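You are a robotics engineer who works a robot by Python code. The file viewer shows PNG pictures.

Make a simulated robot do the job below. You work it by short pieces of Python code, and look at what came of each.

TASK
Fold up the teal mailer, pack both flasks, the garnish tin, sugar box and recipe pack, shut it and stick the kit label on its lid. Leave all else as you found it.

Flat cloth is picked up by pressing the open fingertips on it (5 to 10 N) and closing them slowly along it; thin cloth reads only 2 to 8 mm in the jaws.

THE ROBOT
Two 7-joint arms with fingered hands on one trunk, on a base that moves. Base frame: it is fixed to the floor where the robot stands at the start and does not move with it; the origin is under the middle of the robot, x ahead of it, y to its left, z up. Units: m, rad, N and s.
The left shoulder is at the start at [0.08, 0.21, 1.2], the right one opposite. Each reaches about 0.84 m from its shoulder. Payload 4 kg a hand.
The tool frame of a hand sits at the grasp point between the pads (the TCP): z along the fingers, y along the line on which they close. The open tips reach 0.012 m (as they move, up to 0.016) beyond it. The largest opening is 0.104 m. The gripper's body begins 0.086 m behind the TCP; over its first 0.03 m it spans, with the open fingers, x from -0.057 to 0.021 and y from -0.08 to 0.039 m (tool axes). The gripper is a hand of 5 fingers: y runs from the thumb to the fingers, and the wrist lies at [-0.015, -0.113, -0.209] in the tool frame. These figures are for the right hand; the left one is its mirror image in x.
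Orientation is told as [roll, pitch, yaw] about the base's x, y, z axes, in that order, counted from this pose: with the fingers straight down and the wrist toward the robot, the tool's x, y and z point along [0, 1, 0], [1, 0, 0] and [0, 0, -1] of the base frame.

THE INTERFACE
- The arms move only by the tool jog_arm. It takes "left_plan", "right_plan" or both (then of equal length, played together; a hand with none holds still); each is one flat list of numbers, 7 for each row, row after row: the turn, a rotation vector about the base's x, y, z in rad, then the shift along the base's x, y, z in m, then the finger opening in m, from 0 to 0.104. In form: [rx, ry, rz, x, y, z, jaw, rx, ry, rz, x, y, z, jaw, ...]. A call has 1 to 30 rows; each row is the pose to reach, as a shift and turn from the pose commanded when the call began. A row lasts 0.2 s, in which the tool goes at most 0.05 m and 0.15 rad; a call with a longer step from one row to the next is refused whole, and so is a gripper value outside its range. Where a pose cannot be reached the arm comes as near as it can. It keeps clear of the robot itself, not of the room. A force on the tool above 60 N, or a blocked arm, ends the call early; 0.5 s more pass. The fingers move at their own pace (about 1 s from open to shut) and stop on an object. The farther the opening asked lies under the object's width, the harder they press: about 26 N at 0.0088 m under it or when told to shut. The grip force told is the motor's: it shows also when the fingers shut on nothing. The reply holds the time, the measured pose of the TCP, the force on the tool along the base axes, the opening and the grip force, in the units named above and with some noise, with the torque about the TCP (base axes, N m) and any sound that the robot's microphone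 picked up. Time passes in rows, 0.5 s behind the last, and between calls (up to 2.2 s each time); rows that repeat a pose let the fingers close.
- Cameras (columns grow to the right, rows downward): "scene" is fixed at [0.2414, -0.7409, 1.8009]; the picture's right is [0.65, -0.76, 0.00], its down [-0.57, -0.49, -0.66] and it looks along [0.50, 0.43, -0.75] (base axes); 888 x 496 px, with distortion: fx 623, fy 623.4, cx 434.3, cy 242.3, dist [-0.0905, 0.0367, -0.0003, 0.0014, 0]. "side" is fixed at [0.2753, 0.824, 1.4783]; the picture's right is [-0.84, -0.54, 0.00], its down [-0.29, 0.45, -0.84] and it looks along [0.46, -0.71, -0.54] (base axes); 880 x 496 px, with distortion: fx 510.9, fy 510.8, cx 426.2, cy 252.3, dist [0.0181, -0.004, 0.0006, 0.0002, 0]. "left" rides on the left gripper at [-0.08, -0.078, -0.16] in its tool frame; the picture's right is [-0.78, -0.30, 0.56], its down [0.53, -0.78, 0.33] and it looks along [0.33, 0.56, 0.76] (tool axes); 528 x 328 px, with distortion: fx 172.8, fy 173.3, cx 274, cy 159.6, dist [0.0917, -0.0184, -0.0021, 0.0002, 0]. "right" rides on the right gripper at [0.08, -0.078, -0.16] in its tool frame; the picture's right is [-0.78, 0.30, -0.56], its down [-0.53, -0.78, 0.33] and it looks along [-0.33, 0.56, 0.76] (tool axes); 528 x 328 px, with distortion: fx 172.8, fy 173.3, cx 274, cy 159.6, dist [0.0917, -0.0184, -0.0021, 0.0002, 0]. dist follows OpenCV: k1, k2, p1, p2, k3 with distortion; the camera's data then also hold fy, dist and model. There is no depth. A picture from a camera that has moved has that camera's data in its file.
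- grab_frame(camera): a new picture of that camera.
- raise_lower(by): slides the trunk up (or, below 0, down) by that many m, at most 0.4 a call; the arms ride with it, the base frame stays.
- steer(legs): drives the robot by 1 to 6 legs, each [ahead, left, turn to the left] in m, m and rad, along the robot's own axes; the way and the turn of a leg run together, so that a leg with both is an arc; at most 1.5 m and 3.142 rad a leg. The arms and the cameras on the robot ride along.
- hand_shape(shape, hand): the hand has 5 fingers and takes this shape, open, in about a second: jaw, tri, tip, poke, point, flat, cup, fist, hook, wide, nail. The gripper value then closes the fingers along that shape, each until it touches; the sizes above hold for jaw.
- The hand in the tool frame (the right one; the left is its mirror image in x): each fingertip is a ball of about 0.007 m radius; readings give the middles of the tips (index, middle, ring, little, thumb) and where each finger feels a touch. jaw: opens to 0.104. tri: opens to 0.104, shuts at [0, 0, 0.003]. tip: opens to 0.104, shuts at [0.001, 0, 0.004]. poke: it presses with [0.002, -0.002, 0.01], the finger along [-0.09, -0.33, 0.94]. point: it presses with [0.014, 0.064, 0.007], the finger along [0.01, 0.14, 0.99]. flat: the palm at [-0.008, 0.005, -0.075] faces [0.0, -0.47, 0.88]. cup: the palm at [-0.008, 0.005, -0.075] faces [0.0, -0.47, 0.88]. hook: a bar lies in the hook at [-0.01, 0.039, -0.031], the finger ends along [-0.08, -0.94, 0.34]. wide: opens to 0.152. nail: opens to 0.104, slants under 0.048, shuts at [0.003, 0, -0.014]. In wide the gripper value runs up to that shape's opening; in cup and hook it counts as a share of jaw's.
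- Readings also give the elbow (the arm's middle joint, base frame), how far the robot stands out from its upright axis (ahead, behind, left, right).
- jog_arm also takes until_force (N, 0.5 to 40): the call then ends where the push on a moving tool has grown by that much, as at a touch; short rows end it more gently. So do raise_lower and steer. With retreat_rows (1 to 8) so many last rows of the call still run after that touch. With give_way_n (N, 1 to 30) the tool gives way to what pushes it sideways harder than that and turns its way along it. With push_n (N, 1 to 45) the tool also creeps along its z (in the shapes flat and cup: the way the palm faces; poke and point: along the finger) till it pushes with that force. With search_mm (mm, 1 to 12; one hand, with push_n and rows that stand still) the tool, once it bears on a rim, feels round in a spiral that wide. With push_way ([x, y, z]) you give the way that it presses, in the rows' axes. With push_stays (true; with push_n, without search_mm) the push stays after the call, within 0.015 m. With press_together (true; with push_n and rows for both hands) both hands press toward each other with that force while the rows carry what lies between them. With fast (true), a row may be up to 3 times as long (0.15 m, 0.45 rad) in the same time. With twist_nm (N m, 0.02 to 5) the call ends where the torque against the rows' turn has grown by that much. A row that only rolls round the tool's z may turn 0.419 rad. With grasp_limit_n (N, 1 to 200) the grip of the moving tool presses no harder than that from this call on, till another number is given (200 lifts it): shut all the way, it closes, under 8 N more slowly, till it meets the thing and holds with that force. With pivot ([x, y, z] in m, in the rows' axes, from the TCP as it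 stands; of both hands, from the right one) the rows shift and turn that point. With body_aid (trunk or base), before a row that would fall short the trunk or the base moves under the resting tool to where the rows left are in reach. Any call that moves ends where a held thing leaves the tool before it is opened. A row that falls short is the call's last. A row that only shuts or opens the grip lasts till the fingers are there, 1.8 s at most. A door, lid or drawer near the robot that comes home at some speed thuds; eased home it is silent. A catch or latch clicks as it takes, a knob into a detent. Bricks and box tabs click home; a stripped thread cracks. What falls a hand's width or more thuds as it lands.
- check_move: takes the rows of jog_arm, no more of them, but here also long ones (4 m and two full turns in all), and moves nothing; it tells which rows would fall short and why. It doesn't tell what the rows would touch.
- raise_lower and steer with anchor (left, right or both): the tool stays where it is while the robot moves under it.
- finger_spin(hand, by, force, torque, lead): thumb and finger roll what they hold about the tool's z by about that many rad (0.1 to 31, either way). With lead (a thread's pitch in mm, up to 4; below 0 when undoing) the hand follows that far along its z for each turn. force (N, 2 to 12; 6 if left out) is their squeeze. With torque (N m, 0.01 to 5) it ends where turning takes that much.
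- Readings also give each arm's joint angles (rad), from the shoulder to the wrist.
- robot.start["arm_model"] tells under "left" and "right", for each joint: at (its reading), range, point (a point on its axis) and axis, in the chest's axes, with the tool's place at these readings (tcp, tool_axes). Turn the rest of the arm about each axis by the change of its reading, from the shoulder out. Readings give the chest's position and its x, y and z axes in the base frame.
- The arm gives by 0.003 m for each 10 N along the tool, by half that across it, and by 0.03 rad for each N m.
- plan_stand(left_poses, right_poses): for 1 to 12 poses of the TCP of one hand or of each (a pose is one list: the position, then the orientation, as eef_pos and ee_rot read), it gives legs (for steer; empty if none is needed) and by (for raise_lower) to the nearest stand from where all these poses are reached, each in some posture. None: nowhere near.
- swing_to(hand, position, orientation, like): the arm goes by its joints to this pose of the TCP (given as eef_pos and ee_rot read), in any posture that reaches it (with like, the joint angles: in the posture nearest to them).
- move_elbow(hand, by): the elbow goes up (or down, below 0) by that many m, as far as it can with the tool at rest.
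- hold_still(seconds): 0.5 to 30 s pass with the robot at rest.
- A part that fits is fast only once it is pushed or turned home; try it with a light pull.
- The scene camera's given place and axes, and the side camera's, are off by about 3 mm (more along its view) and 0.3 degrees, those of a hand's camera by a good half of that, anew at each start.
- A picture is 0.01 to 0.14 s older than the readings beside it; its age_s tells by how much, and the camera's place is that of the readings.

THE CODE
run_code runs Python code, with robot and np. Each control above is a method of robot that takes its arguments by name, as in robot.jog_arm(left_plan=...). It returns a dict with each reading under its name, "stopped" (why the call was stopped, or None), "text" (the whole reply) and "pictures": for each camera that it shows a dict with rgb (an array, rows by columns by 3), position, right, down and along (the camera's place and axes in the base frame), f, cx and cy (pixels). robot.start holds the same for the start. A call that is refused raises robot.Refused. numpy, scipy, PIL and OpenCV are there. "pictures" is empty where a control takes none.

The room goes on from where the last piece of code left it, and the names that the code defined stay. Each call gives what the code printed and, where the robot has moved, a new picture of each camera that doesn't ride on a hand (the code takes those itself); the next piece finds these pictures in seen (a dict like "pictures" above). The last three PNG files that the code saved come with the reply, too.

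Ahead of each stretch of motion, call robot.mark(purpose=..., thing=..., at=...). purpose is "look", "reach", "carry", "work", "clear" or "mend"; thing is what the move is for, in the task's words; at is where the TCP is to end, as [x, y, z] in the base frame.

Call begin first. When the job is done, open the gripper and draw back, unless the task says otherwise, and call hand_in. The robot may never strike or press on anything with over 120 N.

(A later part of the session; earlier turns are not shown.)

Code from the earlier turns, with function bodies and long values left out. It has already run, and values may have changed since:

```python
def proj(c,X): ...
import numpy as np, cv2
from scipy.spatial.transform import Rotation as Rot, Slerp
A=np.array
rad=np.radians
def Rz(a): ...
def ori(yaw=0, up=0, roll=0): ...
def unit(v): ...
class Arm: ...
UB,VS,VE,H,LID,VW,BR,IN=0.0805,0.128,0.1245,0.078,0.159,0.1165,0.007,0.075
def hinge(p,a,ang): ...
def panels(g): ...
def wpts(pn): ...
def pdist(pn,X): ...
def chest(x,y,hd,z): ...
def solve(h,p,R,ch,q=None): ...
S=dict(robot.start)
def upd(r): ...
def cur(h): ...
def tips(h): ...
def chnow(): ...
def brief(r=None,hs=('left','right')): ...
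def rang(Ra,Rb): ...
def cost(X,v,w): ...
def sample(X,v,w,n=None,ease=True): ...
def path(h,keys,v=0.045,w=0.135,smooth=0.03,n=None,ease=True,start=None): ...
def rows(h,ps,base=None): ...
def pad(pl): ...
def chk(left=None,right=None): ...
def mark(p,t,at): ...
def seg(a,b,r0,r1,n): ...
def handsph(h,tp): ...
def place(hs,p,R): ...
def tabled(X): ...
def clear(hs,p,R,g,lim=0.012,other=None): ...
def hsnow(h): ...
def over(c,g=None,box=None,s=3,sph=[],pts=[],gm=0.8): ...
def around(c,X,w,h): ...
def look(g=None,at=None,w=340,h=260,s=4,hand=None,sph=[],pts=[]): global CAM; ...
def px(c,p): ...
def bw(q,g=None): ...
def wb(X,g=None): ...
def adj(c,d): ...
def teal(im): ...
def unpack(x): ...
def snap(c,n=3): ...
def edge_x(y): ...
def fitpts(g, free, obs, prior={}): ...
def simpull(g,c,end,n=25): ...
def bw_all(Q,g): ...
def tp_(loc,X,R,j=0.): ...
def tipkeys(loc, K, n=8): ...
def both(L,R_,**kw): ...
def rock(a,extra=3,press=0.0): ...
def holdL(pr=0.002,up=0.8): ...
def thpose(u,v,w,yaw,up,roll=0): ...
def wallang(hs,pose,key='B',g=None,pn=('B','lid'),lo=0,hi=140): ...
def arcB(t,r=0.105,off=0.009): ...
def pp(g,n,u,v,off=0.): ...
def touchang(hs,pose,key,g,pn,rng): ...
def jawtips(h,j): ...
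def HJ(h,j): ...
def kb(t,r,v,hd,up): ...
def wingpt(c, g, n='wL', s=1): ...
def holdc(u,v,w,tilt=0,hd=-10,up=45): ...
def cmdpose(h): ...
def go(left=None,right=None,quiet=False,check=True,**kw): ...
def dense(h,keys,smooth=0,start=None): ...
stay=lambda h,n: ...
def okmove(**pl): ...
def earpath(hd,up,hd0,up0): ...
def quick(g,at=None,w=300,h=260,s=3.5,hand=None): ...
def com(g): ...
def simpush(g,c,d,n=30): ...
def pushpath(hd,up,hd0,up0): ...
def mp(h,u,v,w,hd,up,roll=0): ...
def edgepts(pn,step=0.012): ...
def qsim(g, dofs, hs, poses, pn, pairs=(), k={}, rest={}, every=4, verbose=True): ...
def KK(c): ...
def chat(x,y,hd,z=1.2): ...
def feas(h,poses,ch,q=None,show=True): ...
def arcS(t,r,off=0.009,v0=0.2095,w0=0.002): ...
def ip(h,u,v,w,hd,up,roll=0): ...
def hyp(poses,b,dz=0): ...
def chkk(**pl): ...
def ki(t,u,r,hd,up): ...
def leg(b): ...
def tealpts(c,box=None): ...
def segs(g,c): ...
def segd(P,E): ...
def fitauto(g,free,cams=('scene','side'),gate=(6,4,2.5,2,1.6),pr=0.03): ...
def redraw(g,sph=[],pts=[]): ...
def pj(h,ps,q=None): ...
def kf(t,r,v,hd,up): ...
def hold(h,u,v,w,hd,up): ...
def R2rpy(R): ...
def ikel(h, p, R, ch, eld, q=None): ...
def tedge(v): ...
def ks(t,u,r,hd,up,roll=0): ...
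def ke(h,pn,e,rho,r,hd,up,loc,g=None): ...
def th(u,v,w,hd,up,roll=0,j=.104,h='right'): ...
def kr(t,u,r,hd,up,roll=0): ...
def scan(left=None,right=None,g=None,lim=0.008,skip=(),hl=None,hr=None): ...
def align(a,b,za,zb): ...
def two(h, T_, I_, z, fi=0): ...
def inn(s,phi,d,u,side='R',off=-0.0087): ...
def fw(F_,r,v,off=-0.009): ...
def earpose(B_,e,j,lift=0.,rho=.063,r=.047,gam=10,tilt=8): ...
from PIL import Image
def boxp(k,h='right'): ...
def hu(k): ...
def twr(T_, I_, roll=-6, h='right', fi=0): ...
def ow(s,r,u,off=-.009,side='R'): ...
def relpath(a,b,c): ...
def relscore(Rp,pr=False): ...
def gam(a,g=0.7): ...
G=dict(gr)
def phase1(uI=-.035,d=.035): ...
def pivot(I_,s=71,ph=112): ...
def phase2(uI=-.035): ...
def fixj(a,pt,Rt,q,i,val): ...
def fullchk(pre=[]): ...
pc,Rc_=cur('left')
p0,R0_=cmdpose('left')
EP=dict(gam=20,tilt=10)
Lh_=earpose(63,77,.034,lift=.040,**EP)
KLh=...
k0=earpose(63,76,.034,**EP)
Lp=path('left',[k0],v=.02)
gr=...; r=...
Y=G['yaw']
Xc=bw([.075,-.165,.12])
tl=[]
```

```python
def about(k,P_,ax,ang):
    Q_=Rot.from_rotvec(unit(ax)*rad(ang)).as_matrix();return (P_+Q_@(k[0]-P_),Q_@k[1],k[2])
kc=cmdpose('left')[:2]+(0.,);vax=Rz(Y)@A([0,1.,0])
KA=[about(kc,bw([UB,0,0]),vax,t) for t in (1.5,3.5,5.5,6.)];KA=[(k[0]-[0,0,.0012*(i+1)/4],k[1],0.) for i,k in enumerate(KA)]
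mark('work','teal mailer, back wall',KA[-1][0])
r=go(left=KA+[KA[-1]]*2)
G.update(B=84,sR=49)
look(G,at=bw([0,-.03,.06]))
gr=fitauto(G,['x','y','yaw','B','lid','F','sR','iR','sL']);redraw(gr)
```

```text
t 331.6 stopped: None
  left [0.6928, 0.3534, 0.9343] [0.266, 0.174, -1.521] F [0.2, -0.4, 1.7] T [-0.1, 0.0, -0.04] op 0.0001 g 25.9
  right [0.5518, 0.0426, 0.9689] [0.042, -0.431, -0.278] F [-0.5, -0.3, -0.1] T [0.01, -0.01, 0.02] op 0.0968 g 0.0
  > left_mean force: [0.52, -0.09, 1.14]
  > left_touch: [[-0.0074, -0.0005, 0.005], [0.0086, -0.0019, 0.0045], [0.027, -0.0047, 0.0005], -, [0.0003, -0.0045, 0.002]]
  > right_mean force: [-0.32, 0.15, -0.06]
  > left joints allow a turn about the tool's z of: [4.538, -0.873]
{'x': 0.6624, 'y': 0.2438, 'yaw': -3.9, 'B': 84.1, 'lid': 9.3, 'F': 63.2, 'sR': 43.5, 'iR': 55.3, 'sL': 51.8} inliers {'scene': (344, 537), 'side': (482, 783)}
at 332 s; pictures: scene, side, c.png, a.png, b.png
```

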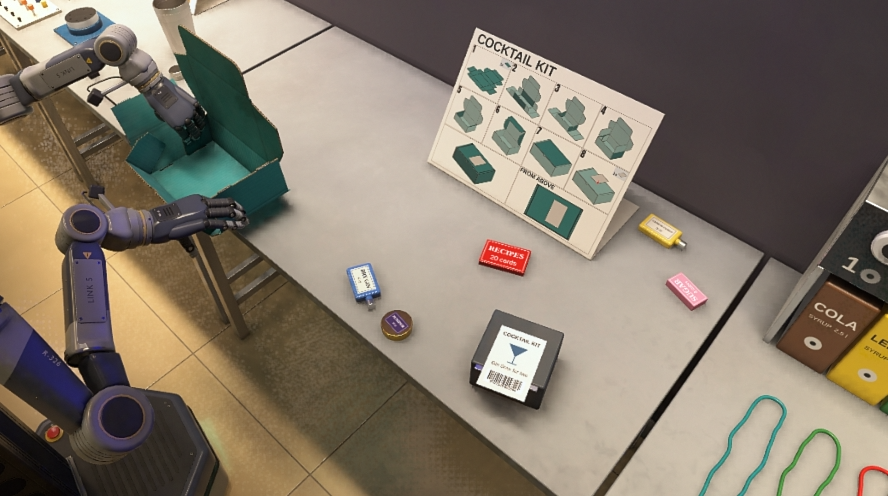

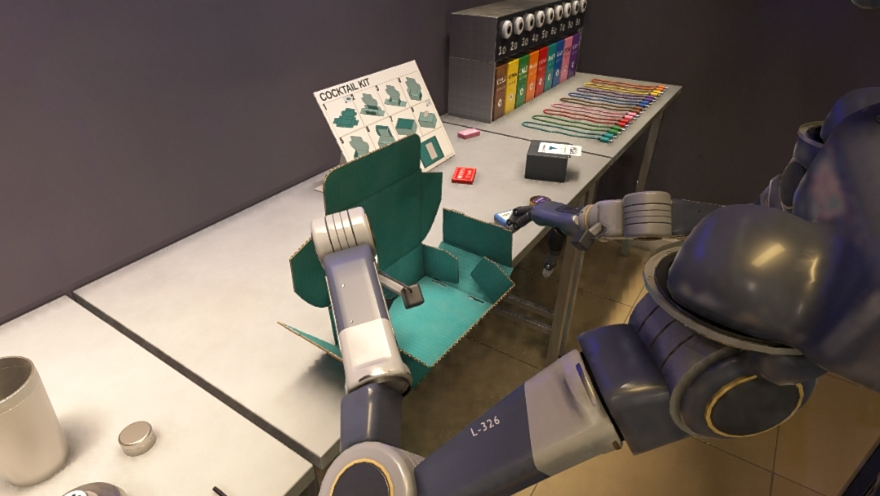

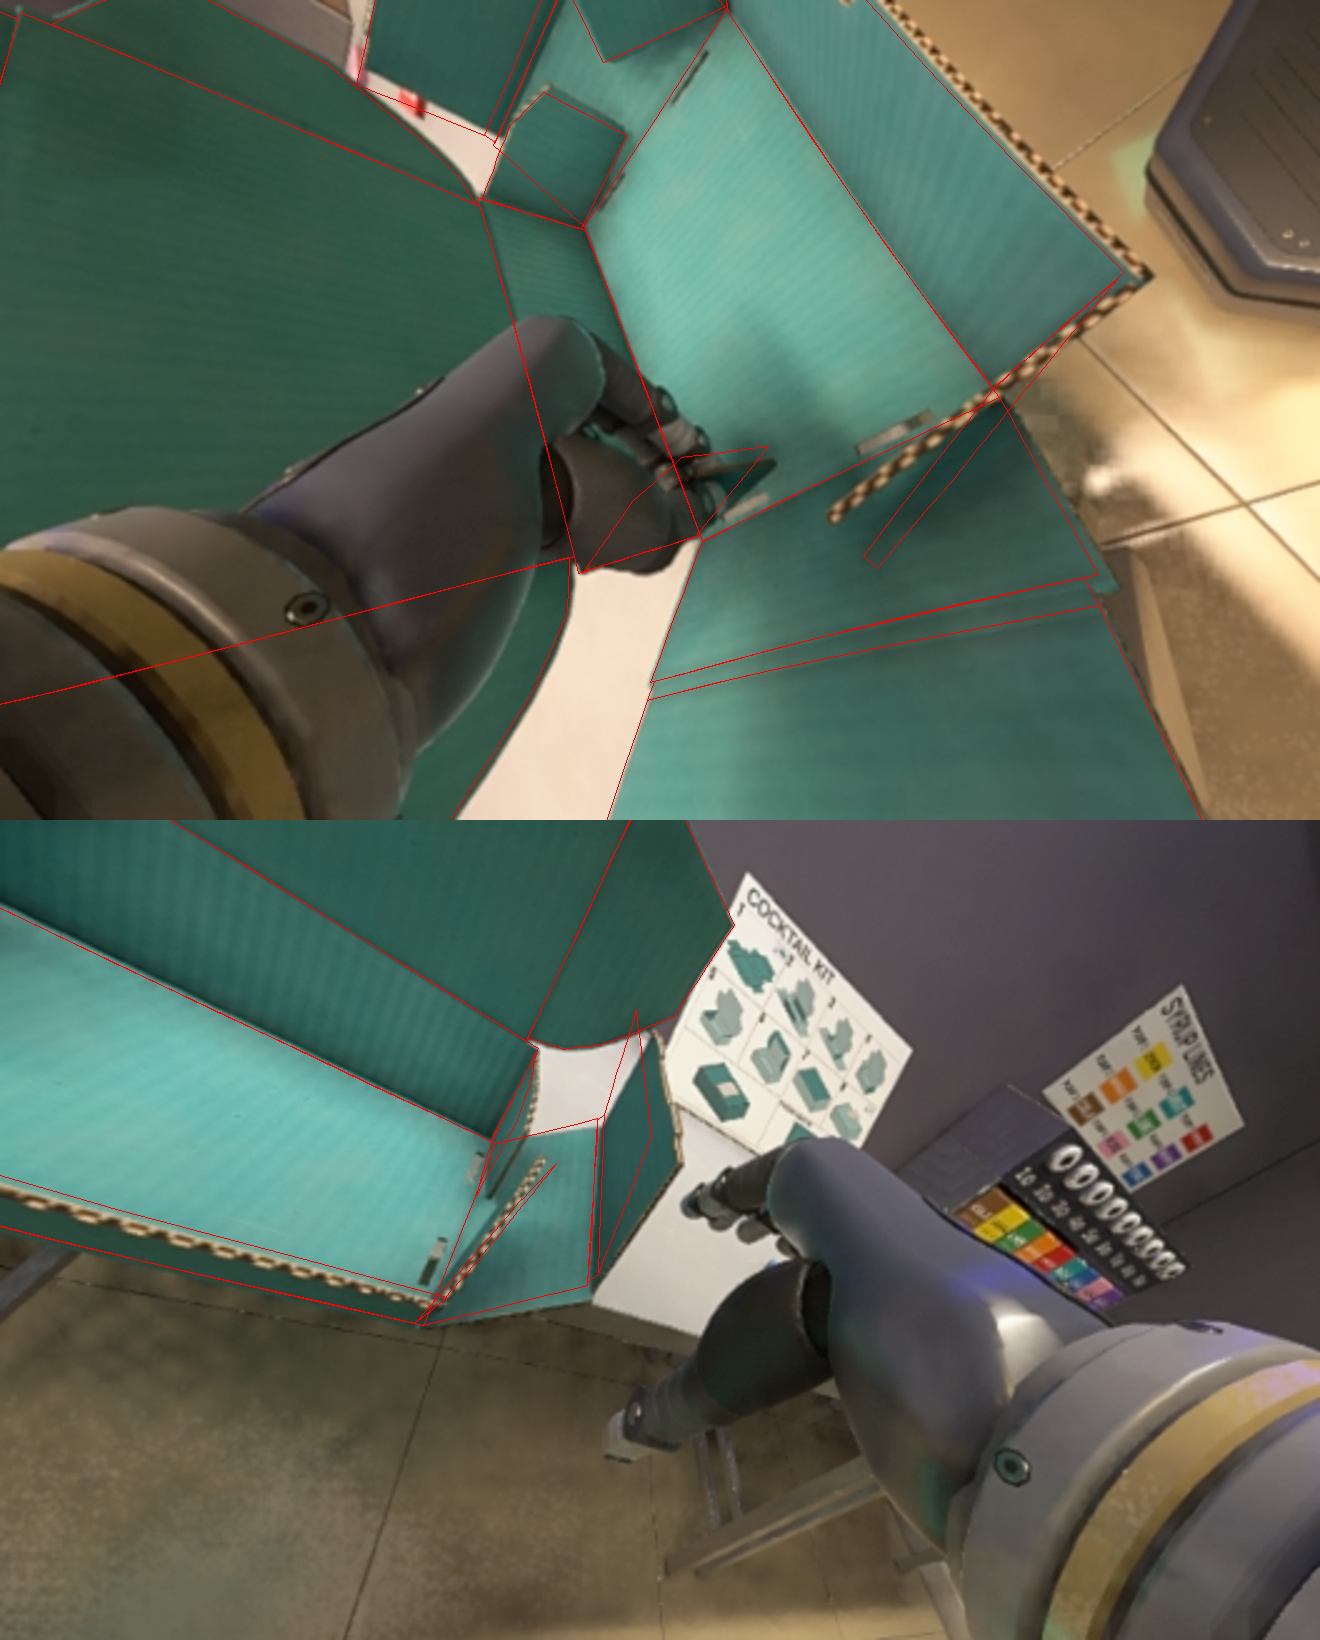

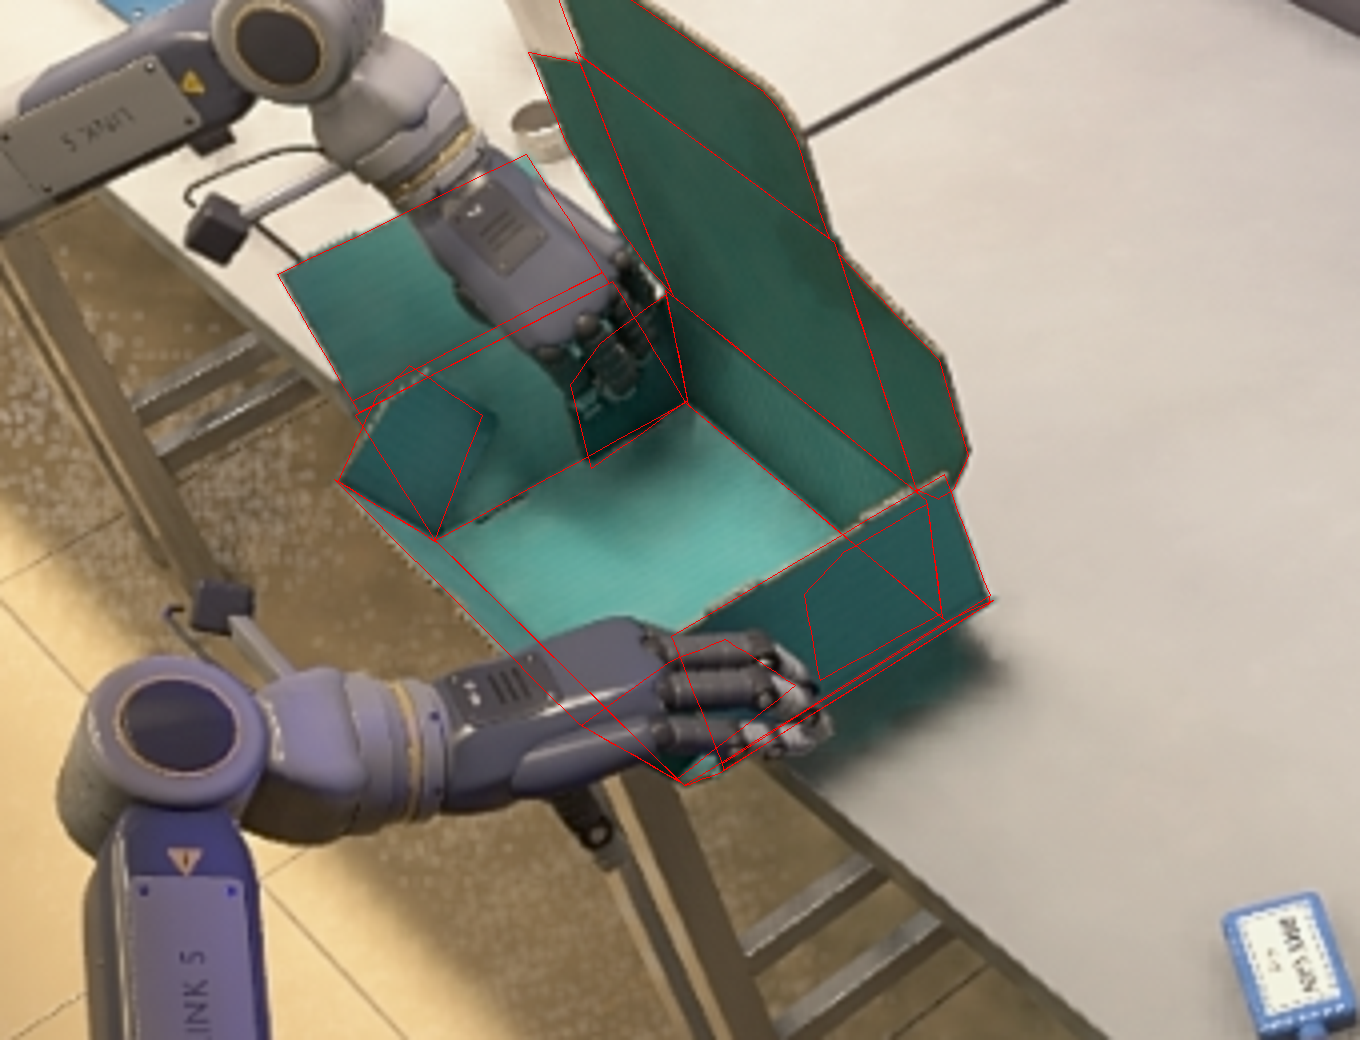

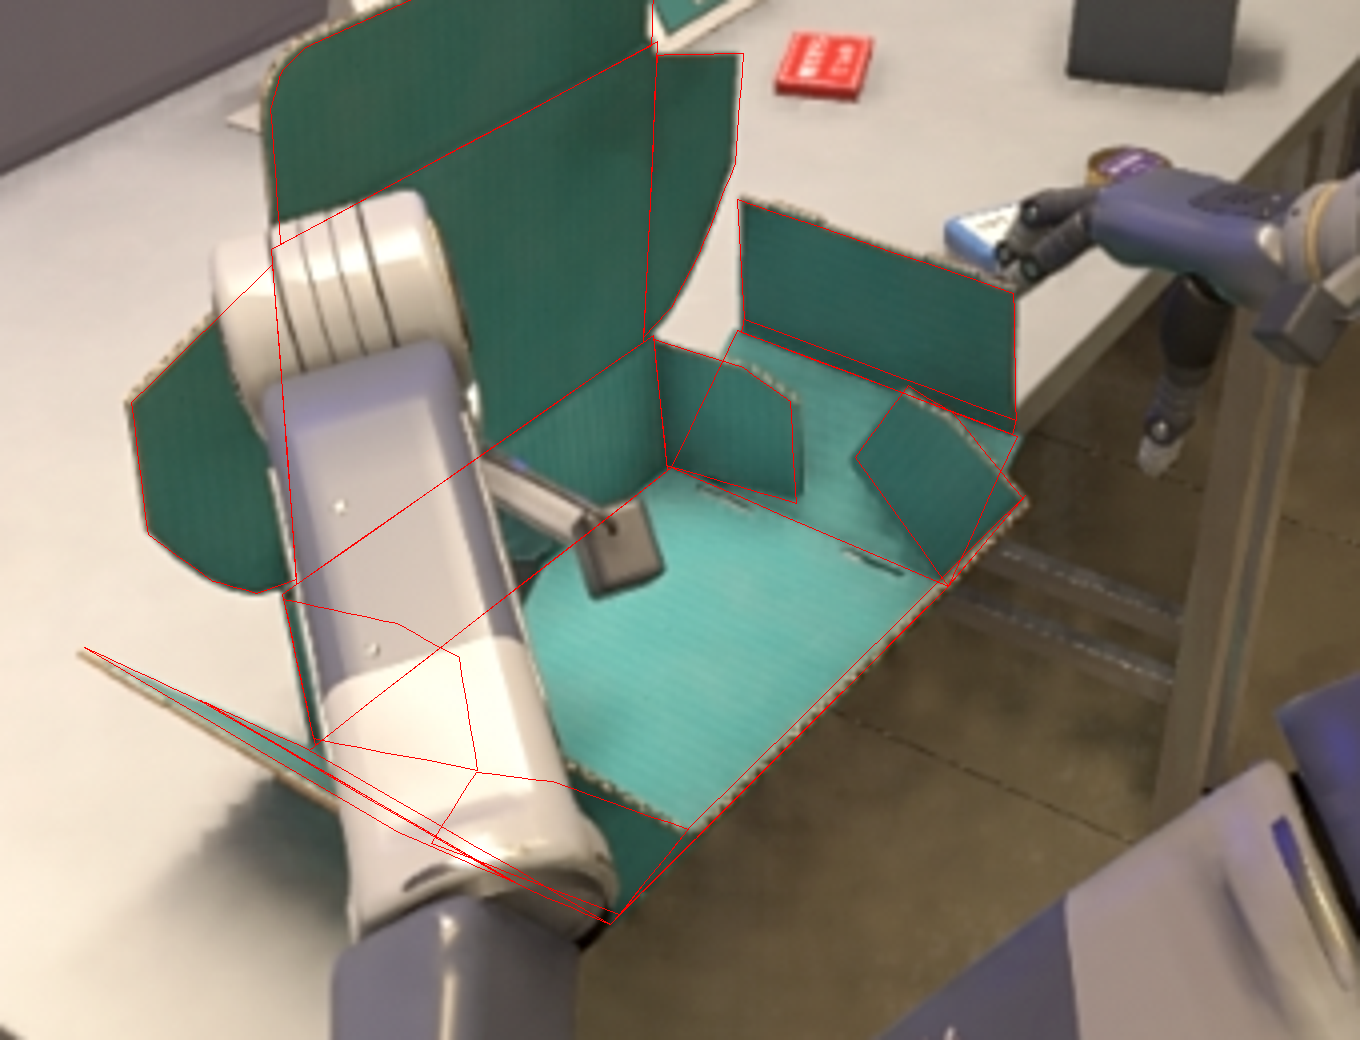

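```python
G.update({k:gr[k] for k in('x','y','yaw','B','lid','F','sR','iR','sL')});G.update(eBR=84,eFR=74,eFL=72,eBL=102);Y=G['yaw']
uI=-.025
K1=[];G1=[]
for s,ph,F_,on,xw in ((44,55,64,0,13),(52,57,64,0,9),(60,60,64,0,5),(68,65,64,1,2),(70,70,77,1,0),(72,78,90,1,-3)):
    I_=inn(s,ph,.033,uI);T_=fw(F_,.06,-.112) if on else A([-.124,min(I_[1]+.022,-.13),.062-(s-44)*.0005])
    K1.append(twr(T_,I_,xw));G1.append(dict(G,sR=s,iR=ph,F=F_,eFR=75+(F_-64)*.55))
for k,g in zip(K1,G1): print(g['sR'],g['iR'],g['F'],hu(k),np.round(wb(k[0]),3),clear(HJ('right',k[2]),k[0],k[1],g,.007,other=place(hsnow('left'),*cur('left'))))
pre=(K1[0][0]+Rz(Y)@A([0,-.008,0]),K1[0][1],K1[0][2])
Rp0=path('right',[pre],v=.02,w=.1);Rp=path('right',K1,v=.009,w=.06,smooth=.002,start=pre);print(len(Rp0),len(Rp),okmove(right=Rp0+Rp))
print(np.round([k[2] for k in Rp0+Rp],4))
```

```text
44 55 64 {'hd': -16, 'up': 18, 'xw': 13, 'j': 0.091} [-0.076 -0.182  0.08 ] iR-idxT:0
52 57 64 {'hd': -16, 'up': 24, 'xw': 9, 'j': 0.096} [-0.076 -0.167  0.082] iR-idxT:0
60 60 64 {'hd': -16, 'up': 28, 'xw': 5, 'j': 0.099} [-0.076 -0.15   0.083] iR-idxT:0
68 65 64 {'hd': -21, 'up': 33, 'xw': 2, 'j': 0.096} [-0.072 -0.128  0.082] F-thT:-0 eFR-thT:6 iR-idxT:0
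70 70 77 {'hd': -20, 'up': 33, 'xw': 0, 'j': 0.08} [-0.066 -0.125  0.085] F-thT:-0 eFR-thT:6 iR-idxT:0
72 78 90 {'hd': -17, 'up': 35, 'xw': -3, 'j': 0.064} [-0.059 -0.121  0.085] F-thT:-0 eFR-thT:6 iR-idxT:0
4 11 (True, 'every row is in reach')
[0.0955 0.0939 0.0922 0.0914 0.0914 0.0924 0.0942 0.0961 0.098  0.0992 0.0979 0.0967 0.087  0.0715 0.0644]
at 332 s; pictures: scene, side
```

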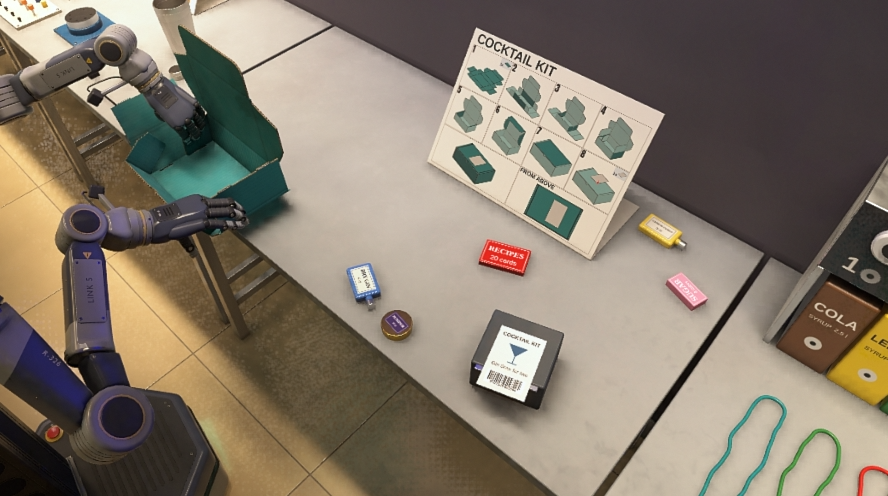

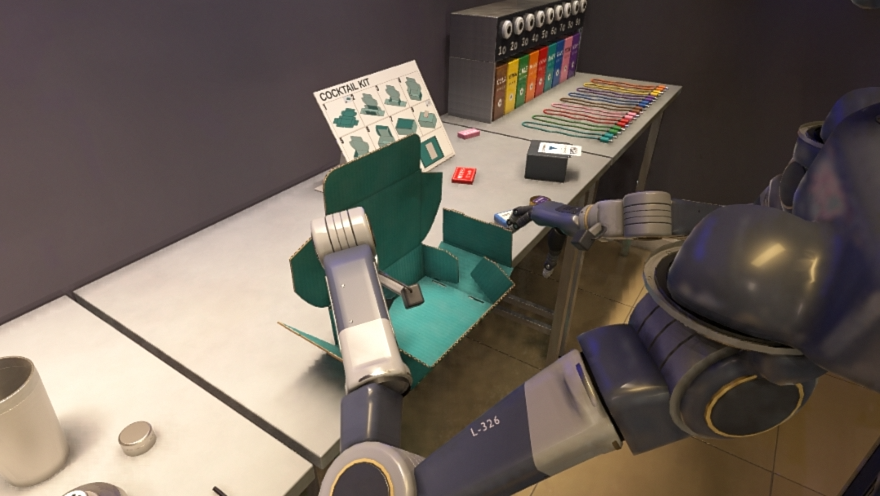

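```python
def twj(T_,I_,j,roll,h='right'):
    t=jawtips(h,j);D=np.linalg.norm(t[0]-t[4]);k=twr(A(I_)+unit(A(T_)-A(I_))*D,I_,roll,h);return (k[0],k[1],j)
def lerpk(tab,n):
    tab=A(tab,float);return [[np.interp(t,np.arange(len(tab)),tab[:,c]) for c in range(tab.shape[1])] for t in np.linspace(0,len(tab)-1,n)]
RA=[]
for s,ph,xw,vt,wt in lerpk([(44,55,13,-.163,.060),(52,57,9,-.147,.057),(60,60,5,-.130,.053),(68,65,2,-.112,.049)],8):
    RA.append(twj([-.120,vt,wt],inn(s,ph,.033,uI),.097,xw))
RB=[twr(fw(F_,.06,-.112),inn(s,ph,.033,uI),xw) for s,ph,F_,xw in lerpk([(68,65,64,2),(70,70,77,0),(72,78,90,-3)],7)[1:]]
pre=(RA[0][0]+Rz(Y)@A([0,-.008,0]),RA[0][1],.097)
Rp0=[(k[0],k[1],.097) for k in path('right',[pre],v=.02,w=.1)]
Rp=Rp0+RA+RB;print(np.round([k[2] for k in Rp],4),[boxp(k)[4] for k in RA[-3:]])
mark('work','teal mailer, front wall and right inner panel',Rp[-1][0])
r=go(right=Rp+[Rp[-1]]*2)
print(S['right_touch'],S['right_fingertips'],np.round(jawtips('right',Rp[-1][2]),4).tolist())
G.update(sR=72,iR=78,F=88,eFR=88)
look(G,at=bw([0,-.06,.06]),w=260,h=200,s=5)
gr=fitauto(G,['x','y','yaw','B','lid','F','sR','iR','sL']);redraw(gr)
```

```text
[0.097  0.097  0.097  0.097  0.097  0.097  0.097  0.097  0.097  0.097  0.097  0.097  0.0908 0.0856 0.0805 0.075  0.0696 0.0644] [[-0.119, -0.128, 0.053], [-0.118, -0.12, 0.052], [-0.117, -0.113, 0.051]]
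t 336.8 stopped: None
  left [0.6929, 0.355, 0.9364] [0.266, 0.174, -1.521] F [0.0, 0.5, 0.3] T [-0.07, 0.03, 0.0] op 0.0001 g 26.1
  right [0.5932, 0.1275, 0.9658] [-0.067, -0.614, -0.365] F [-0.1, -0.8, 0.6] T [0.04, -0.02, -0.02] op 0.0451 g 1.6
  > left_mean force: [0.62, 0.91, 0.2]
  > left_touch: [[-0.0072, 0.0008, 0.0055], [0.0111, -0.0032, 0.0041], [0.0256, -0.0055, 0.0003], -, [0.0004, -0.0036, 0.0023]]
  > right_mean force: [-0.07, -1.21, 1.76]
  > right_touch: [[0.0088, 0.0289, 0.0069], -, -, -, [0.0086, -0.0421, -0.0275]]
  > right joints allow a turn about the tool's z of: [2.793, -1.745]
[[0.0088, 0.0289, 0.0069], None, None, None, [0.0086, -0.0421, -0.0275]] [[0.0061, 0.032, 0.0047], [-0.011, 0.0282, 0.0041], [-0.027, 0.0262, -0.0003], [-0.0426, 0.0281, -0.0121], [-0.0003, -0.0278, 0.004]] [[0.006, 0.0392, 0.0034], [-0.011, 0.0392, 0.004], [-0.0276, 0.0402, 0.0], [-0.0426, 0.0391, -0.0163], [0.0, -0.0402, 0.0024]]
{'x': 0.6636, 'y': 0.2473, 'yaw': -4.4, 'B': 81.0, 'lid': 15.0, 'F': 83.4, 'sR': 73.0, 'iR': 75.3, 'sL': 52.3} inliers {'scene': (217, 522), 'side': (280, 938)}
at 337 s; pictures: scene, side, c.png, a.png, b.png
```

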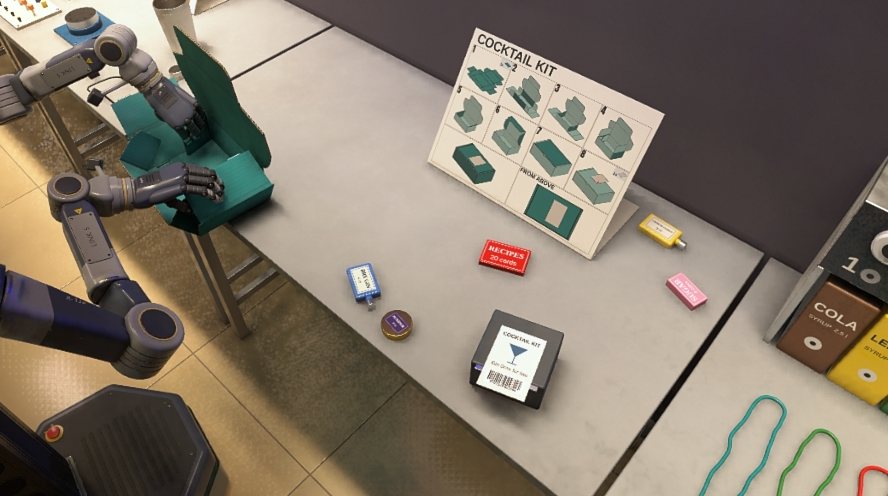

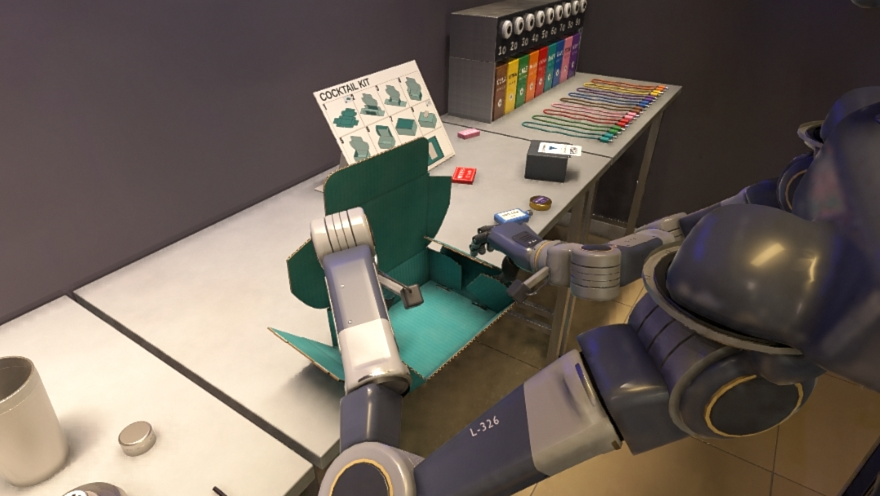

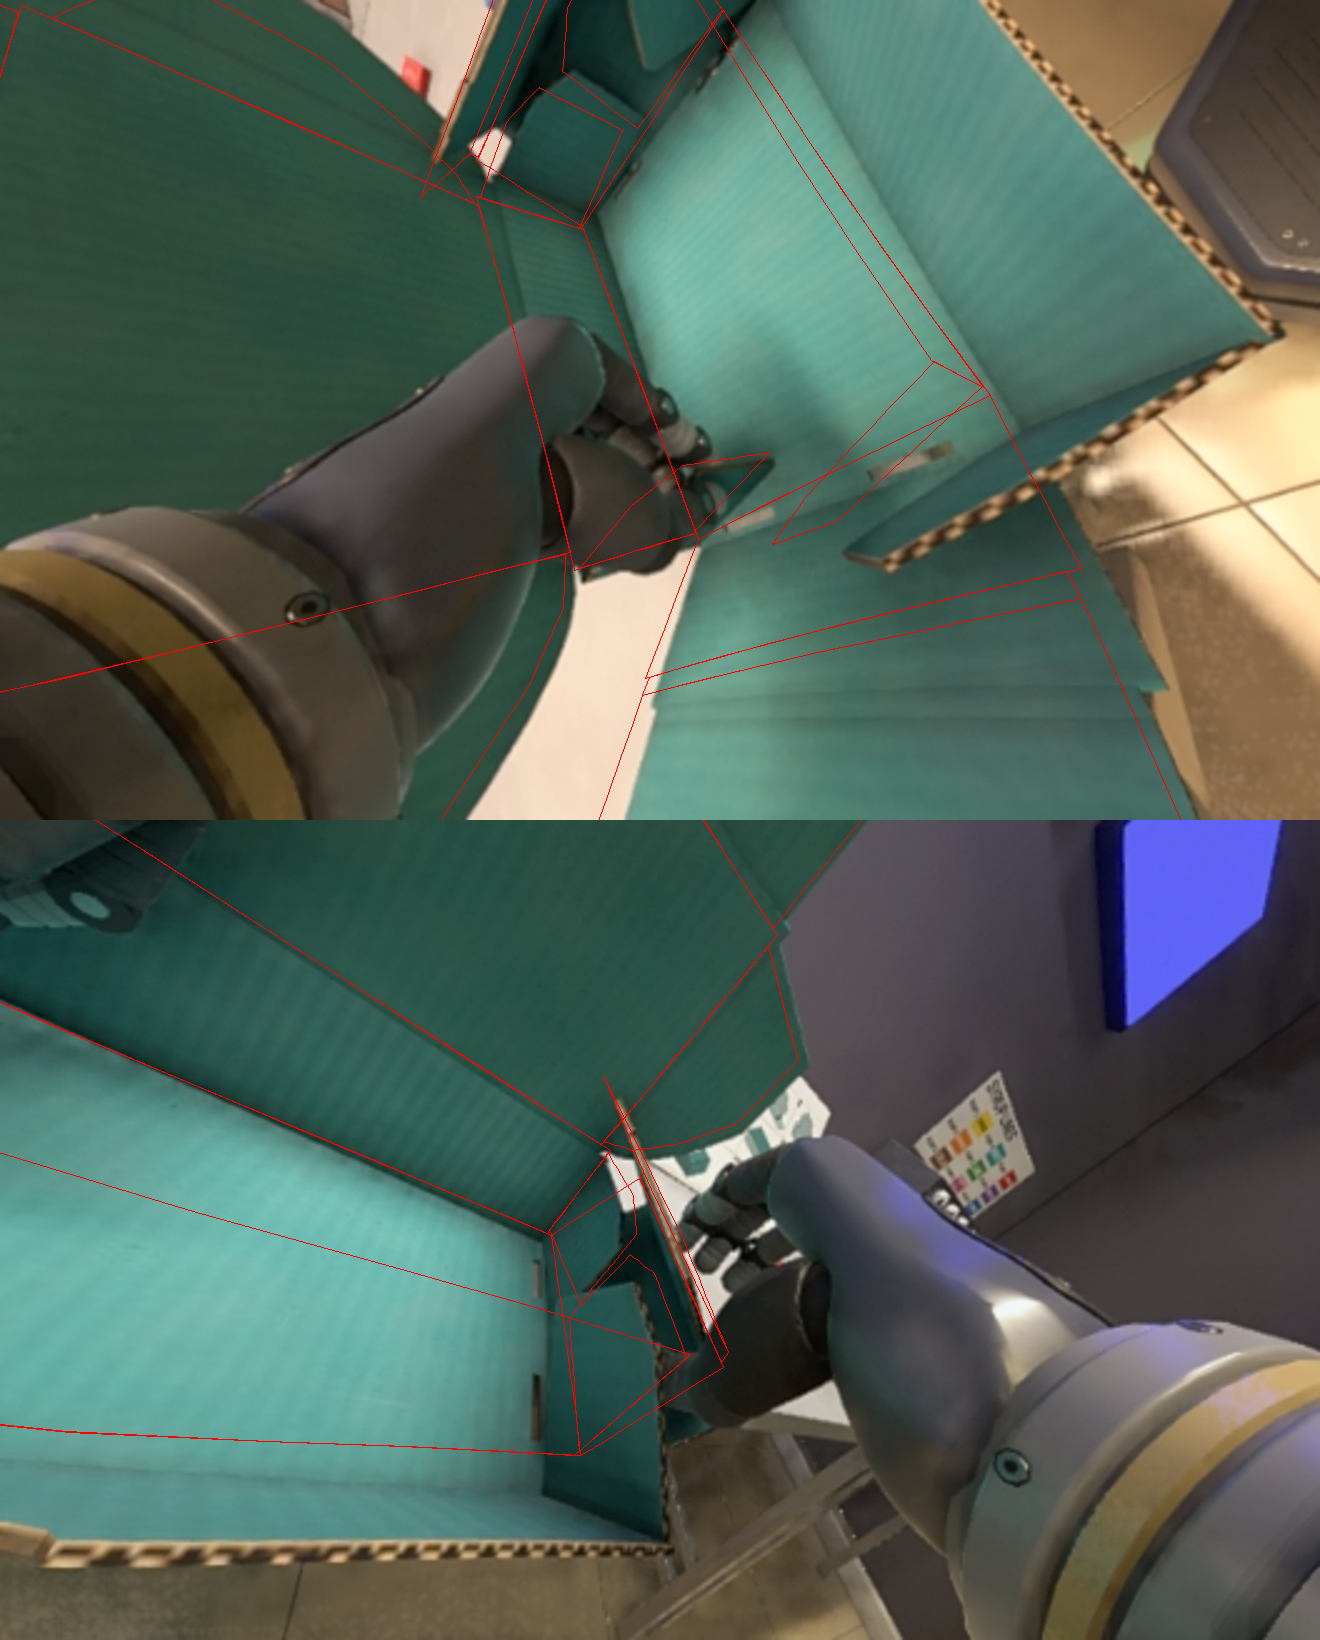

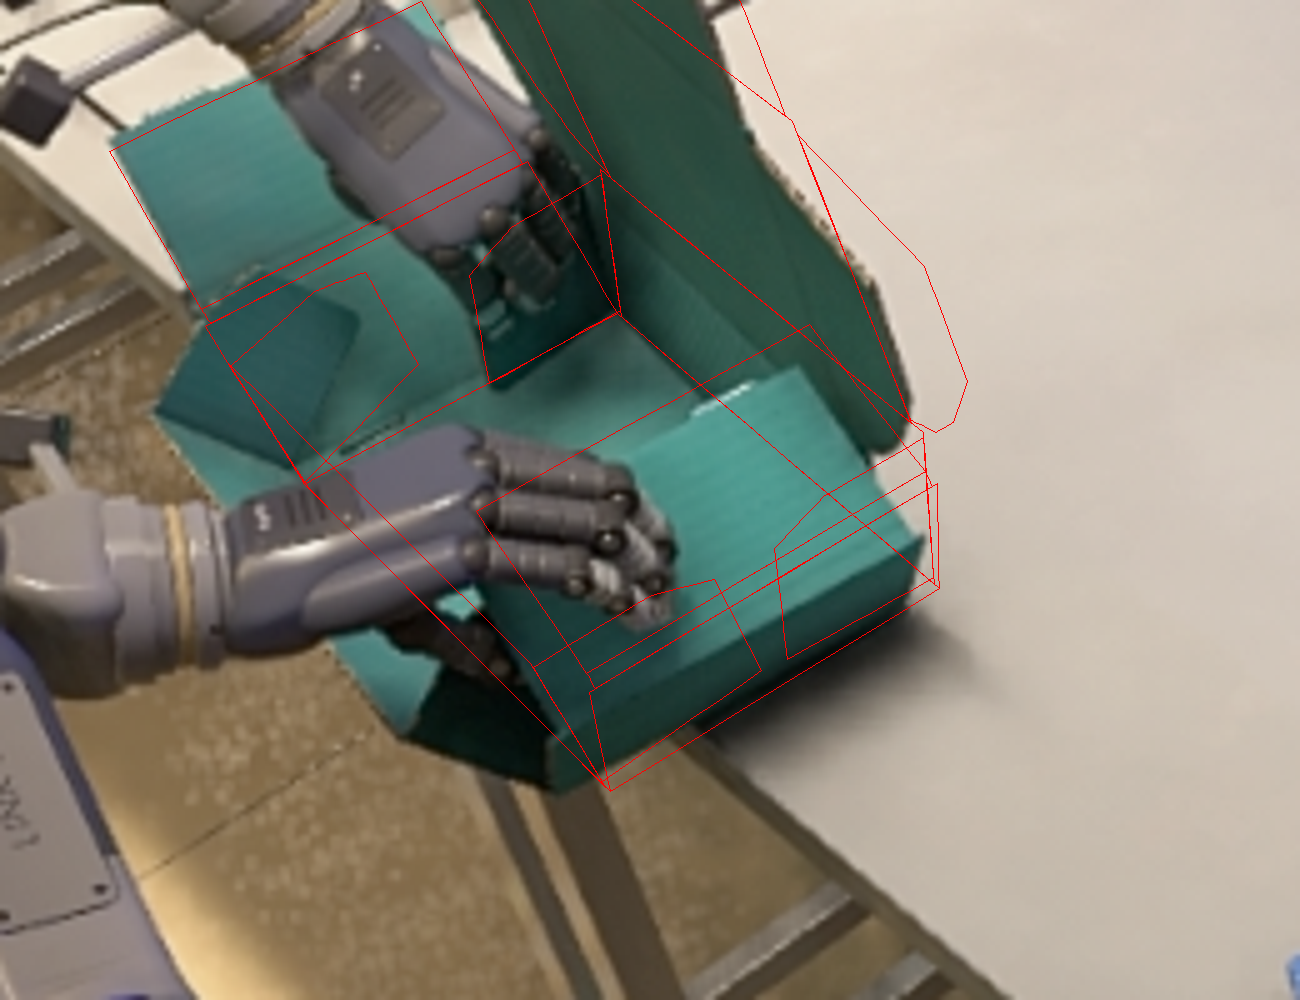

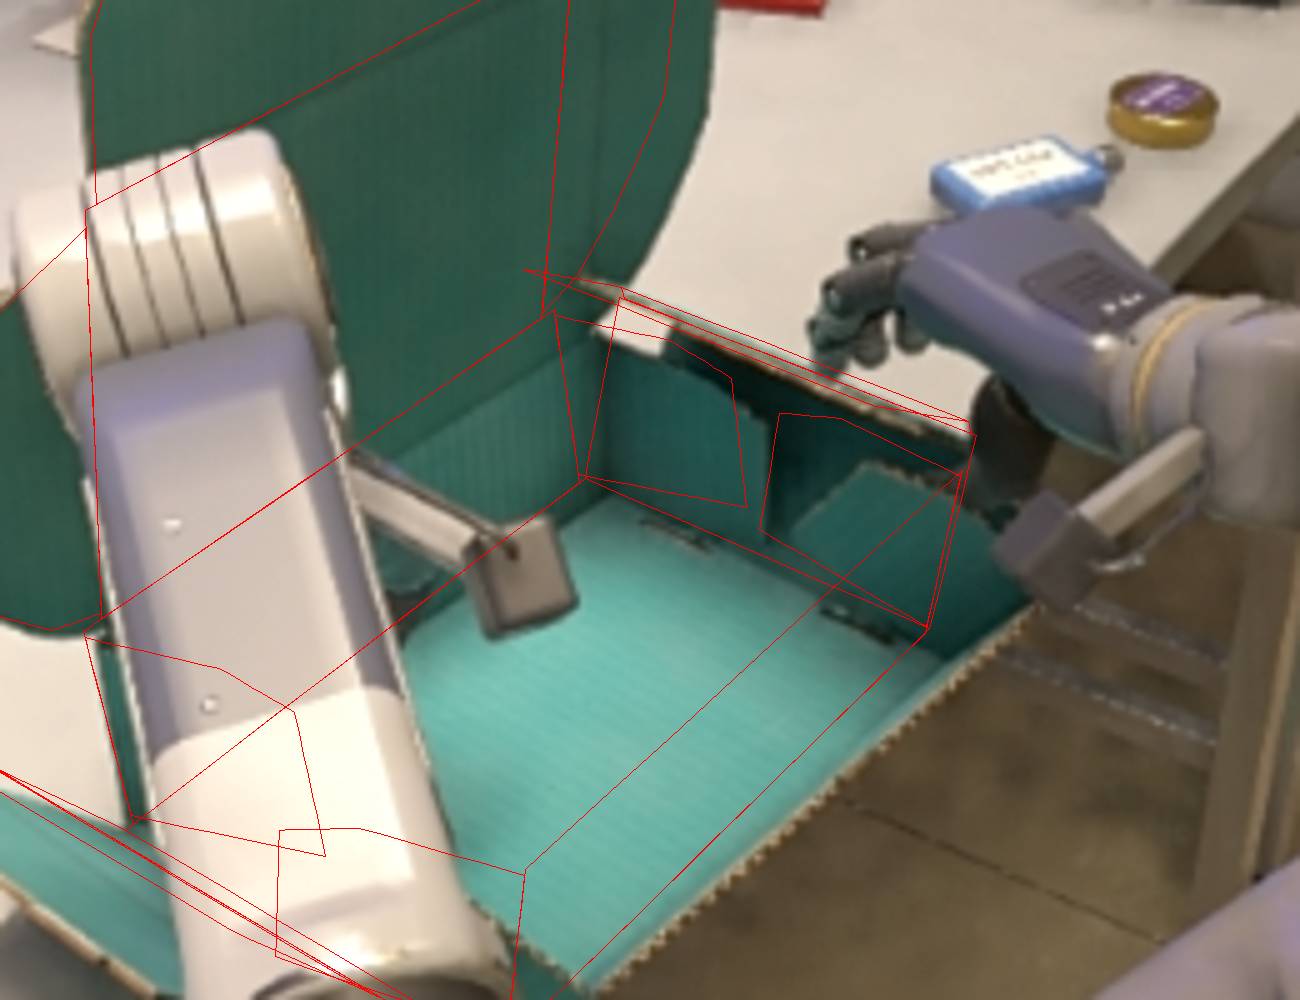

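```python
def yawabout(g,q,dy):
    P_=bw(q,g);c_=A([g['x'],g['y'],0]);n_=P_*[1,1,0]+Rz(dy)@(c_-P_*[1,1,0]);return dict(g,x=float(n_[0]),y=float(n_[1]),yaw=g['yaw']+dy)
g0=dict(yawabout(G,[.06,.125,0],-6),F=63,sR=68,iR=75,eFR=95,B=84,lid=9,eFL=72,eBR=80)
gr=fitauto(g0,['x','y','yaw','B','lid','F','sR','iR','sL','eFR','eBR','eFL'],gate=(10,7,4,2.5,2,1.6))
look(gr,at=bw([0,-.06,.06]),w=260,h=200,s=5)
print(np.round([wb(t,gr) for t in tips('right')],3))
```

```text
{'x': 0.6537, 'y': 0.2559, 'yaw': -8.0, 'B': 84.2, 'lid': 10.1, 'F': 58.3, 'sR': 67.6, 'iR': 75.8, 'sL': 50.2, 'eFR': 103.2, 'eBR': 86.3, 'eFL': 76.4} inliers {'scene': (347, 522), 'side': (430, 938)}
[[-0.012 -0.136  0.099]
 [-0.02  -0.152  0.098]
 [-0.028 -0.166  0.101]
 [-0.037 -0.179  0.113]
 [-0.062 -0.132  0.065]]
at 337 s; pictures: a.png, b.png, c.png
```

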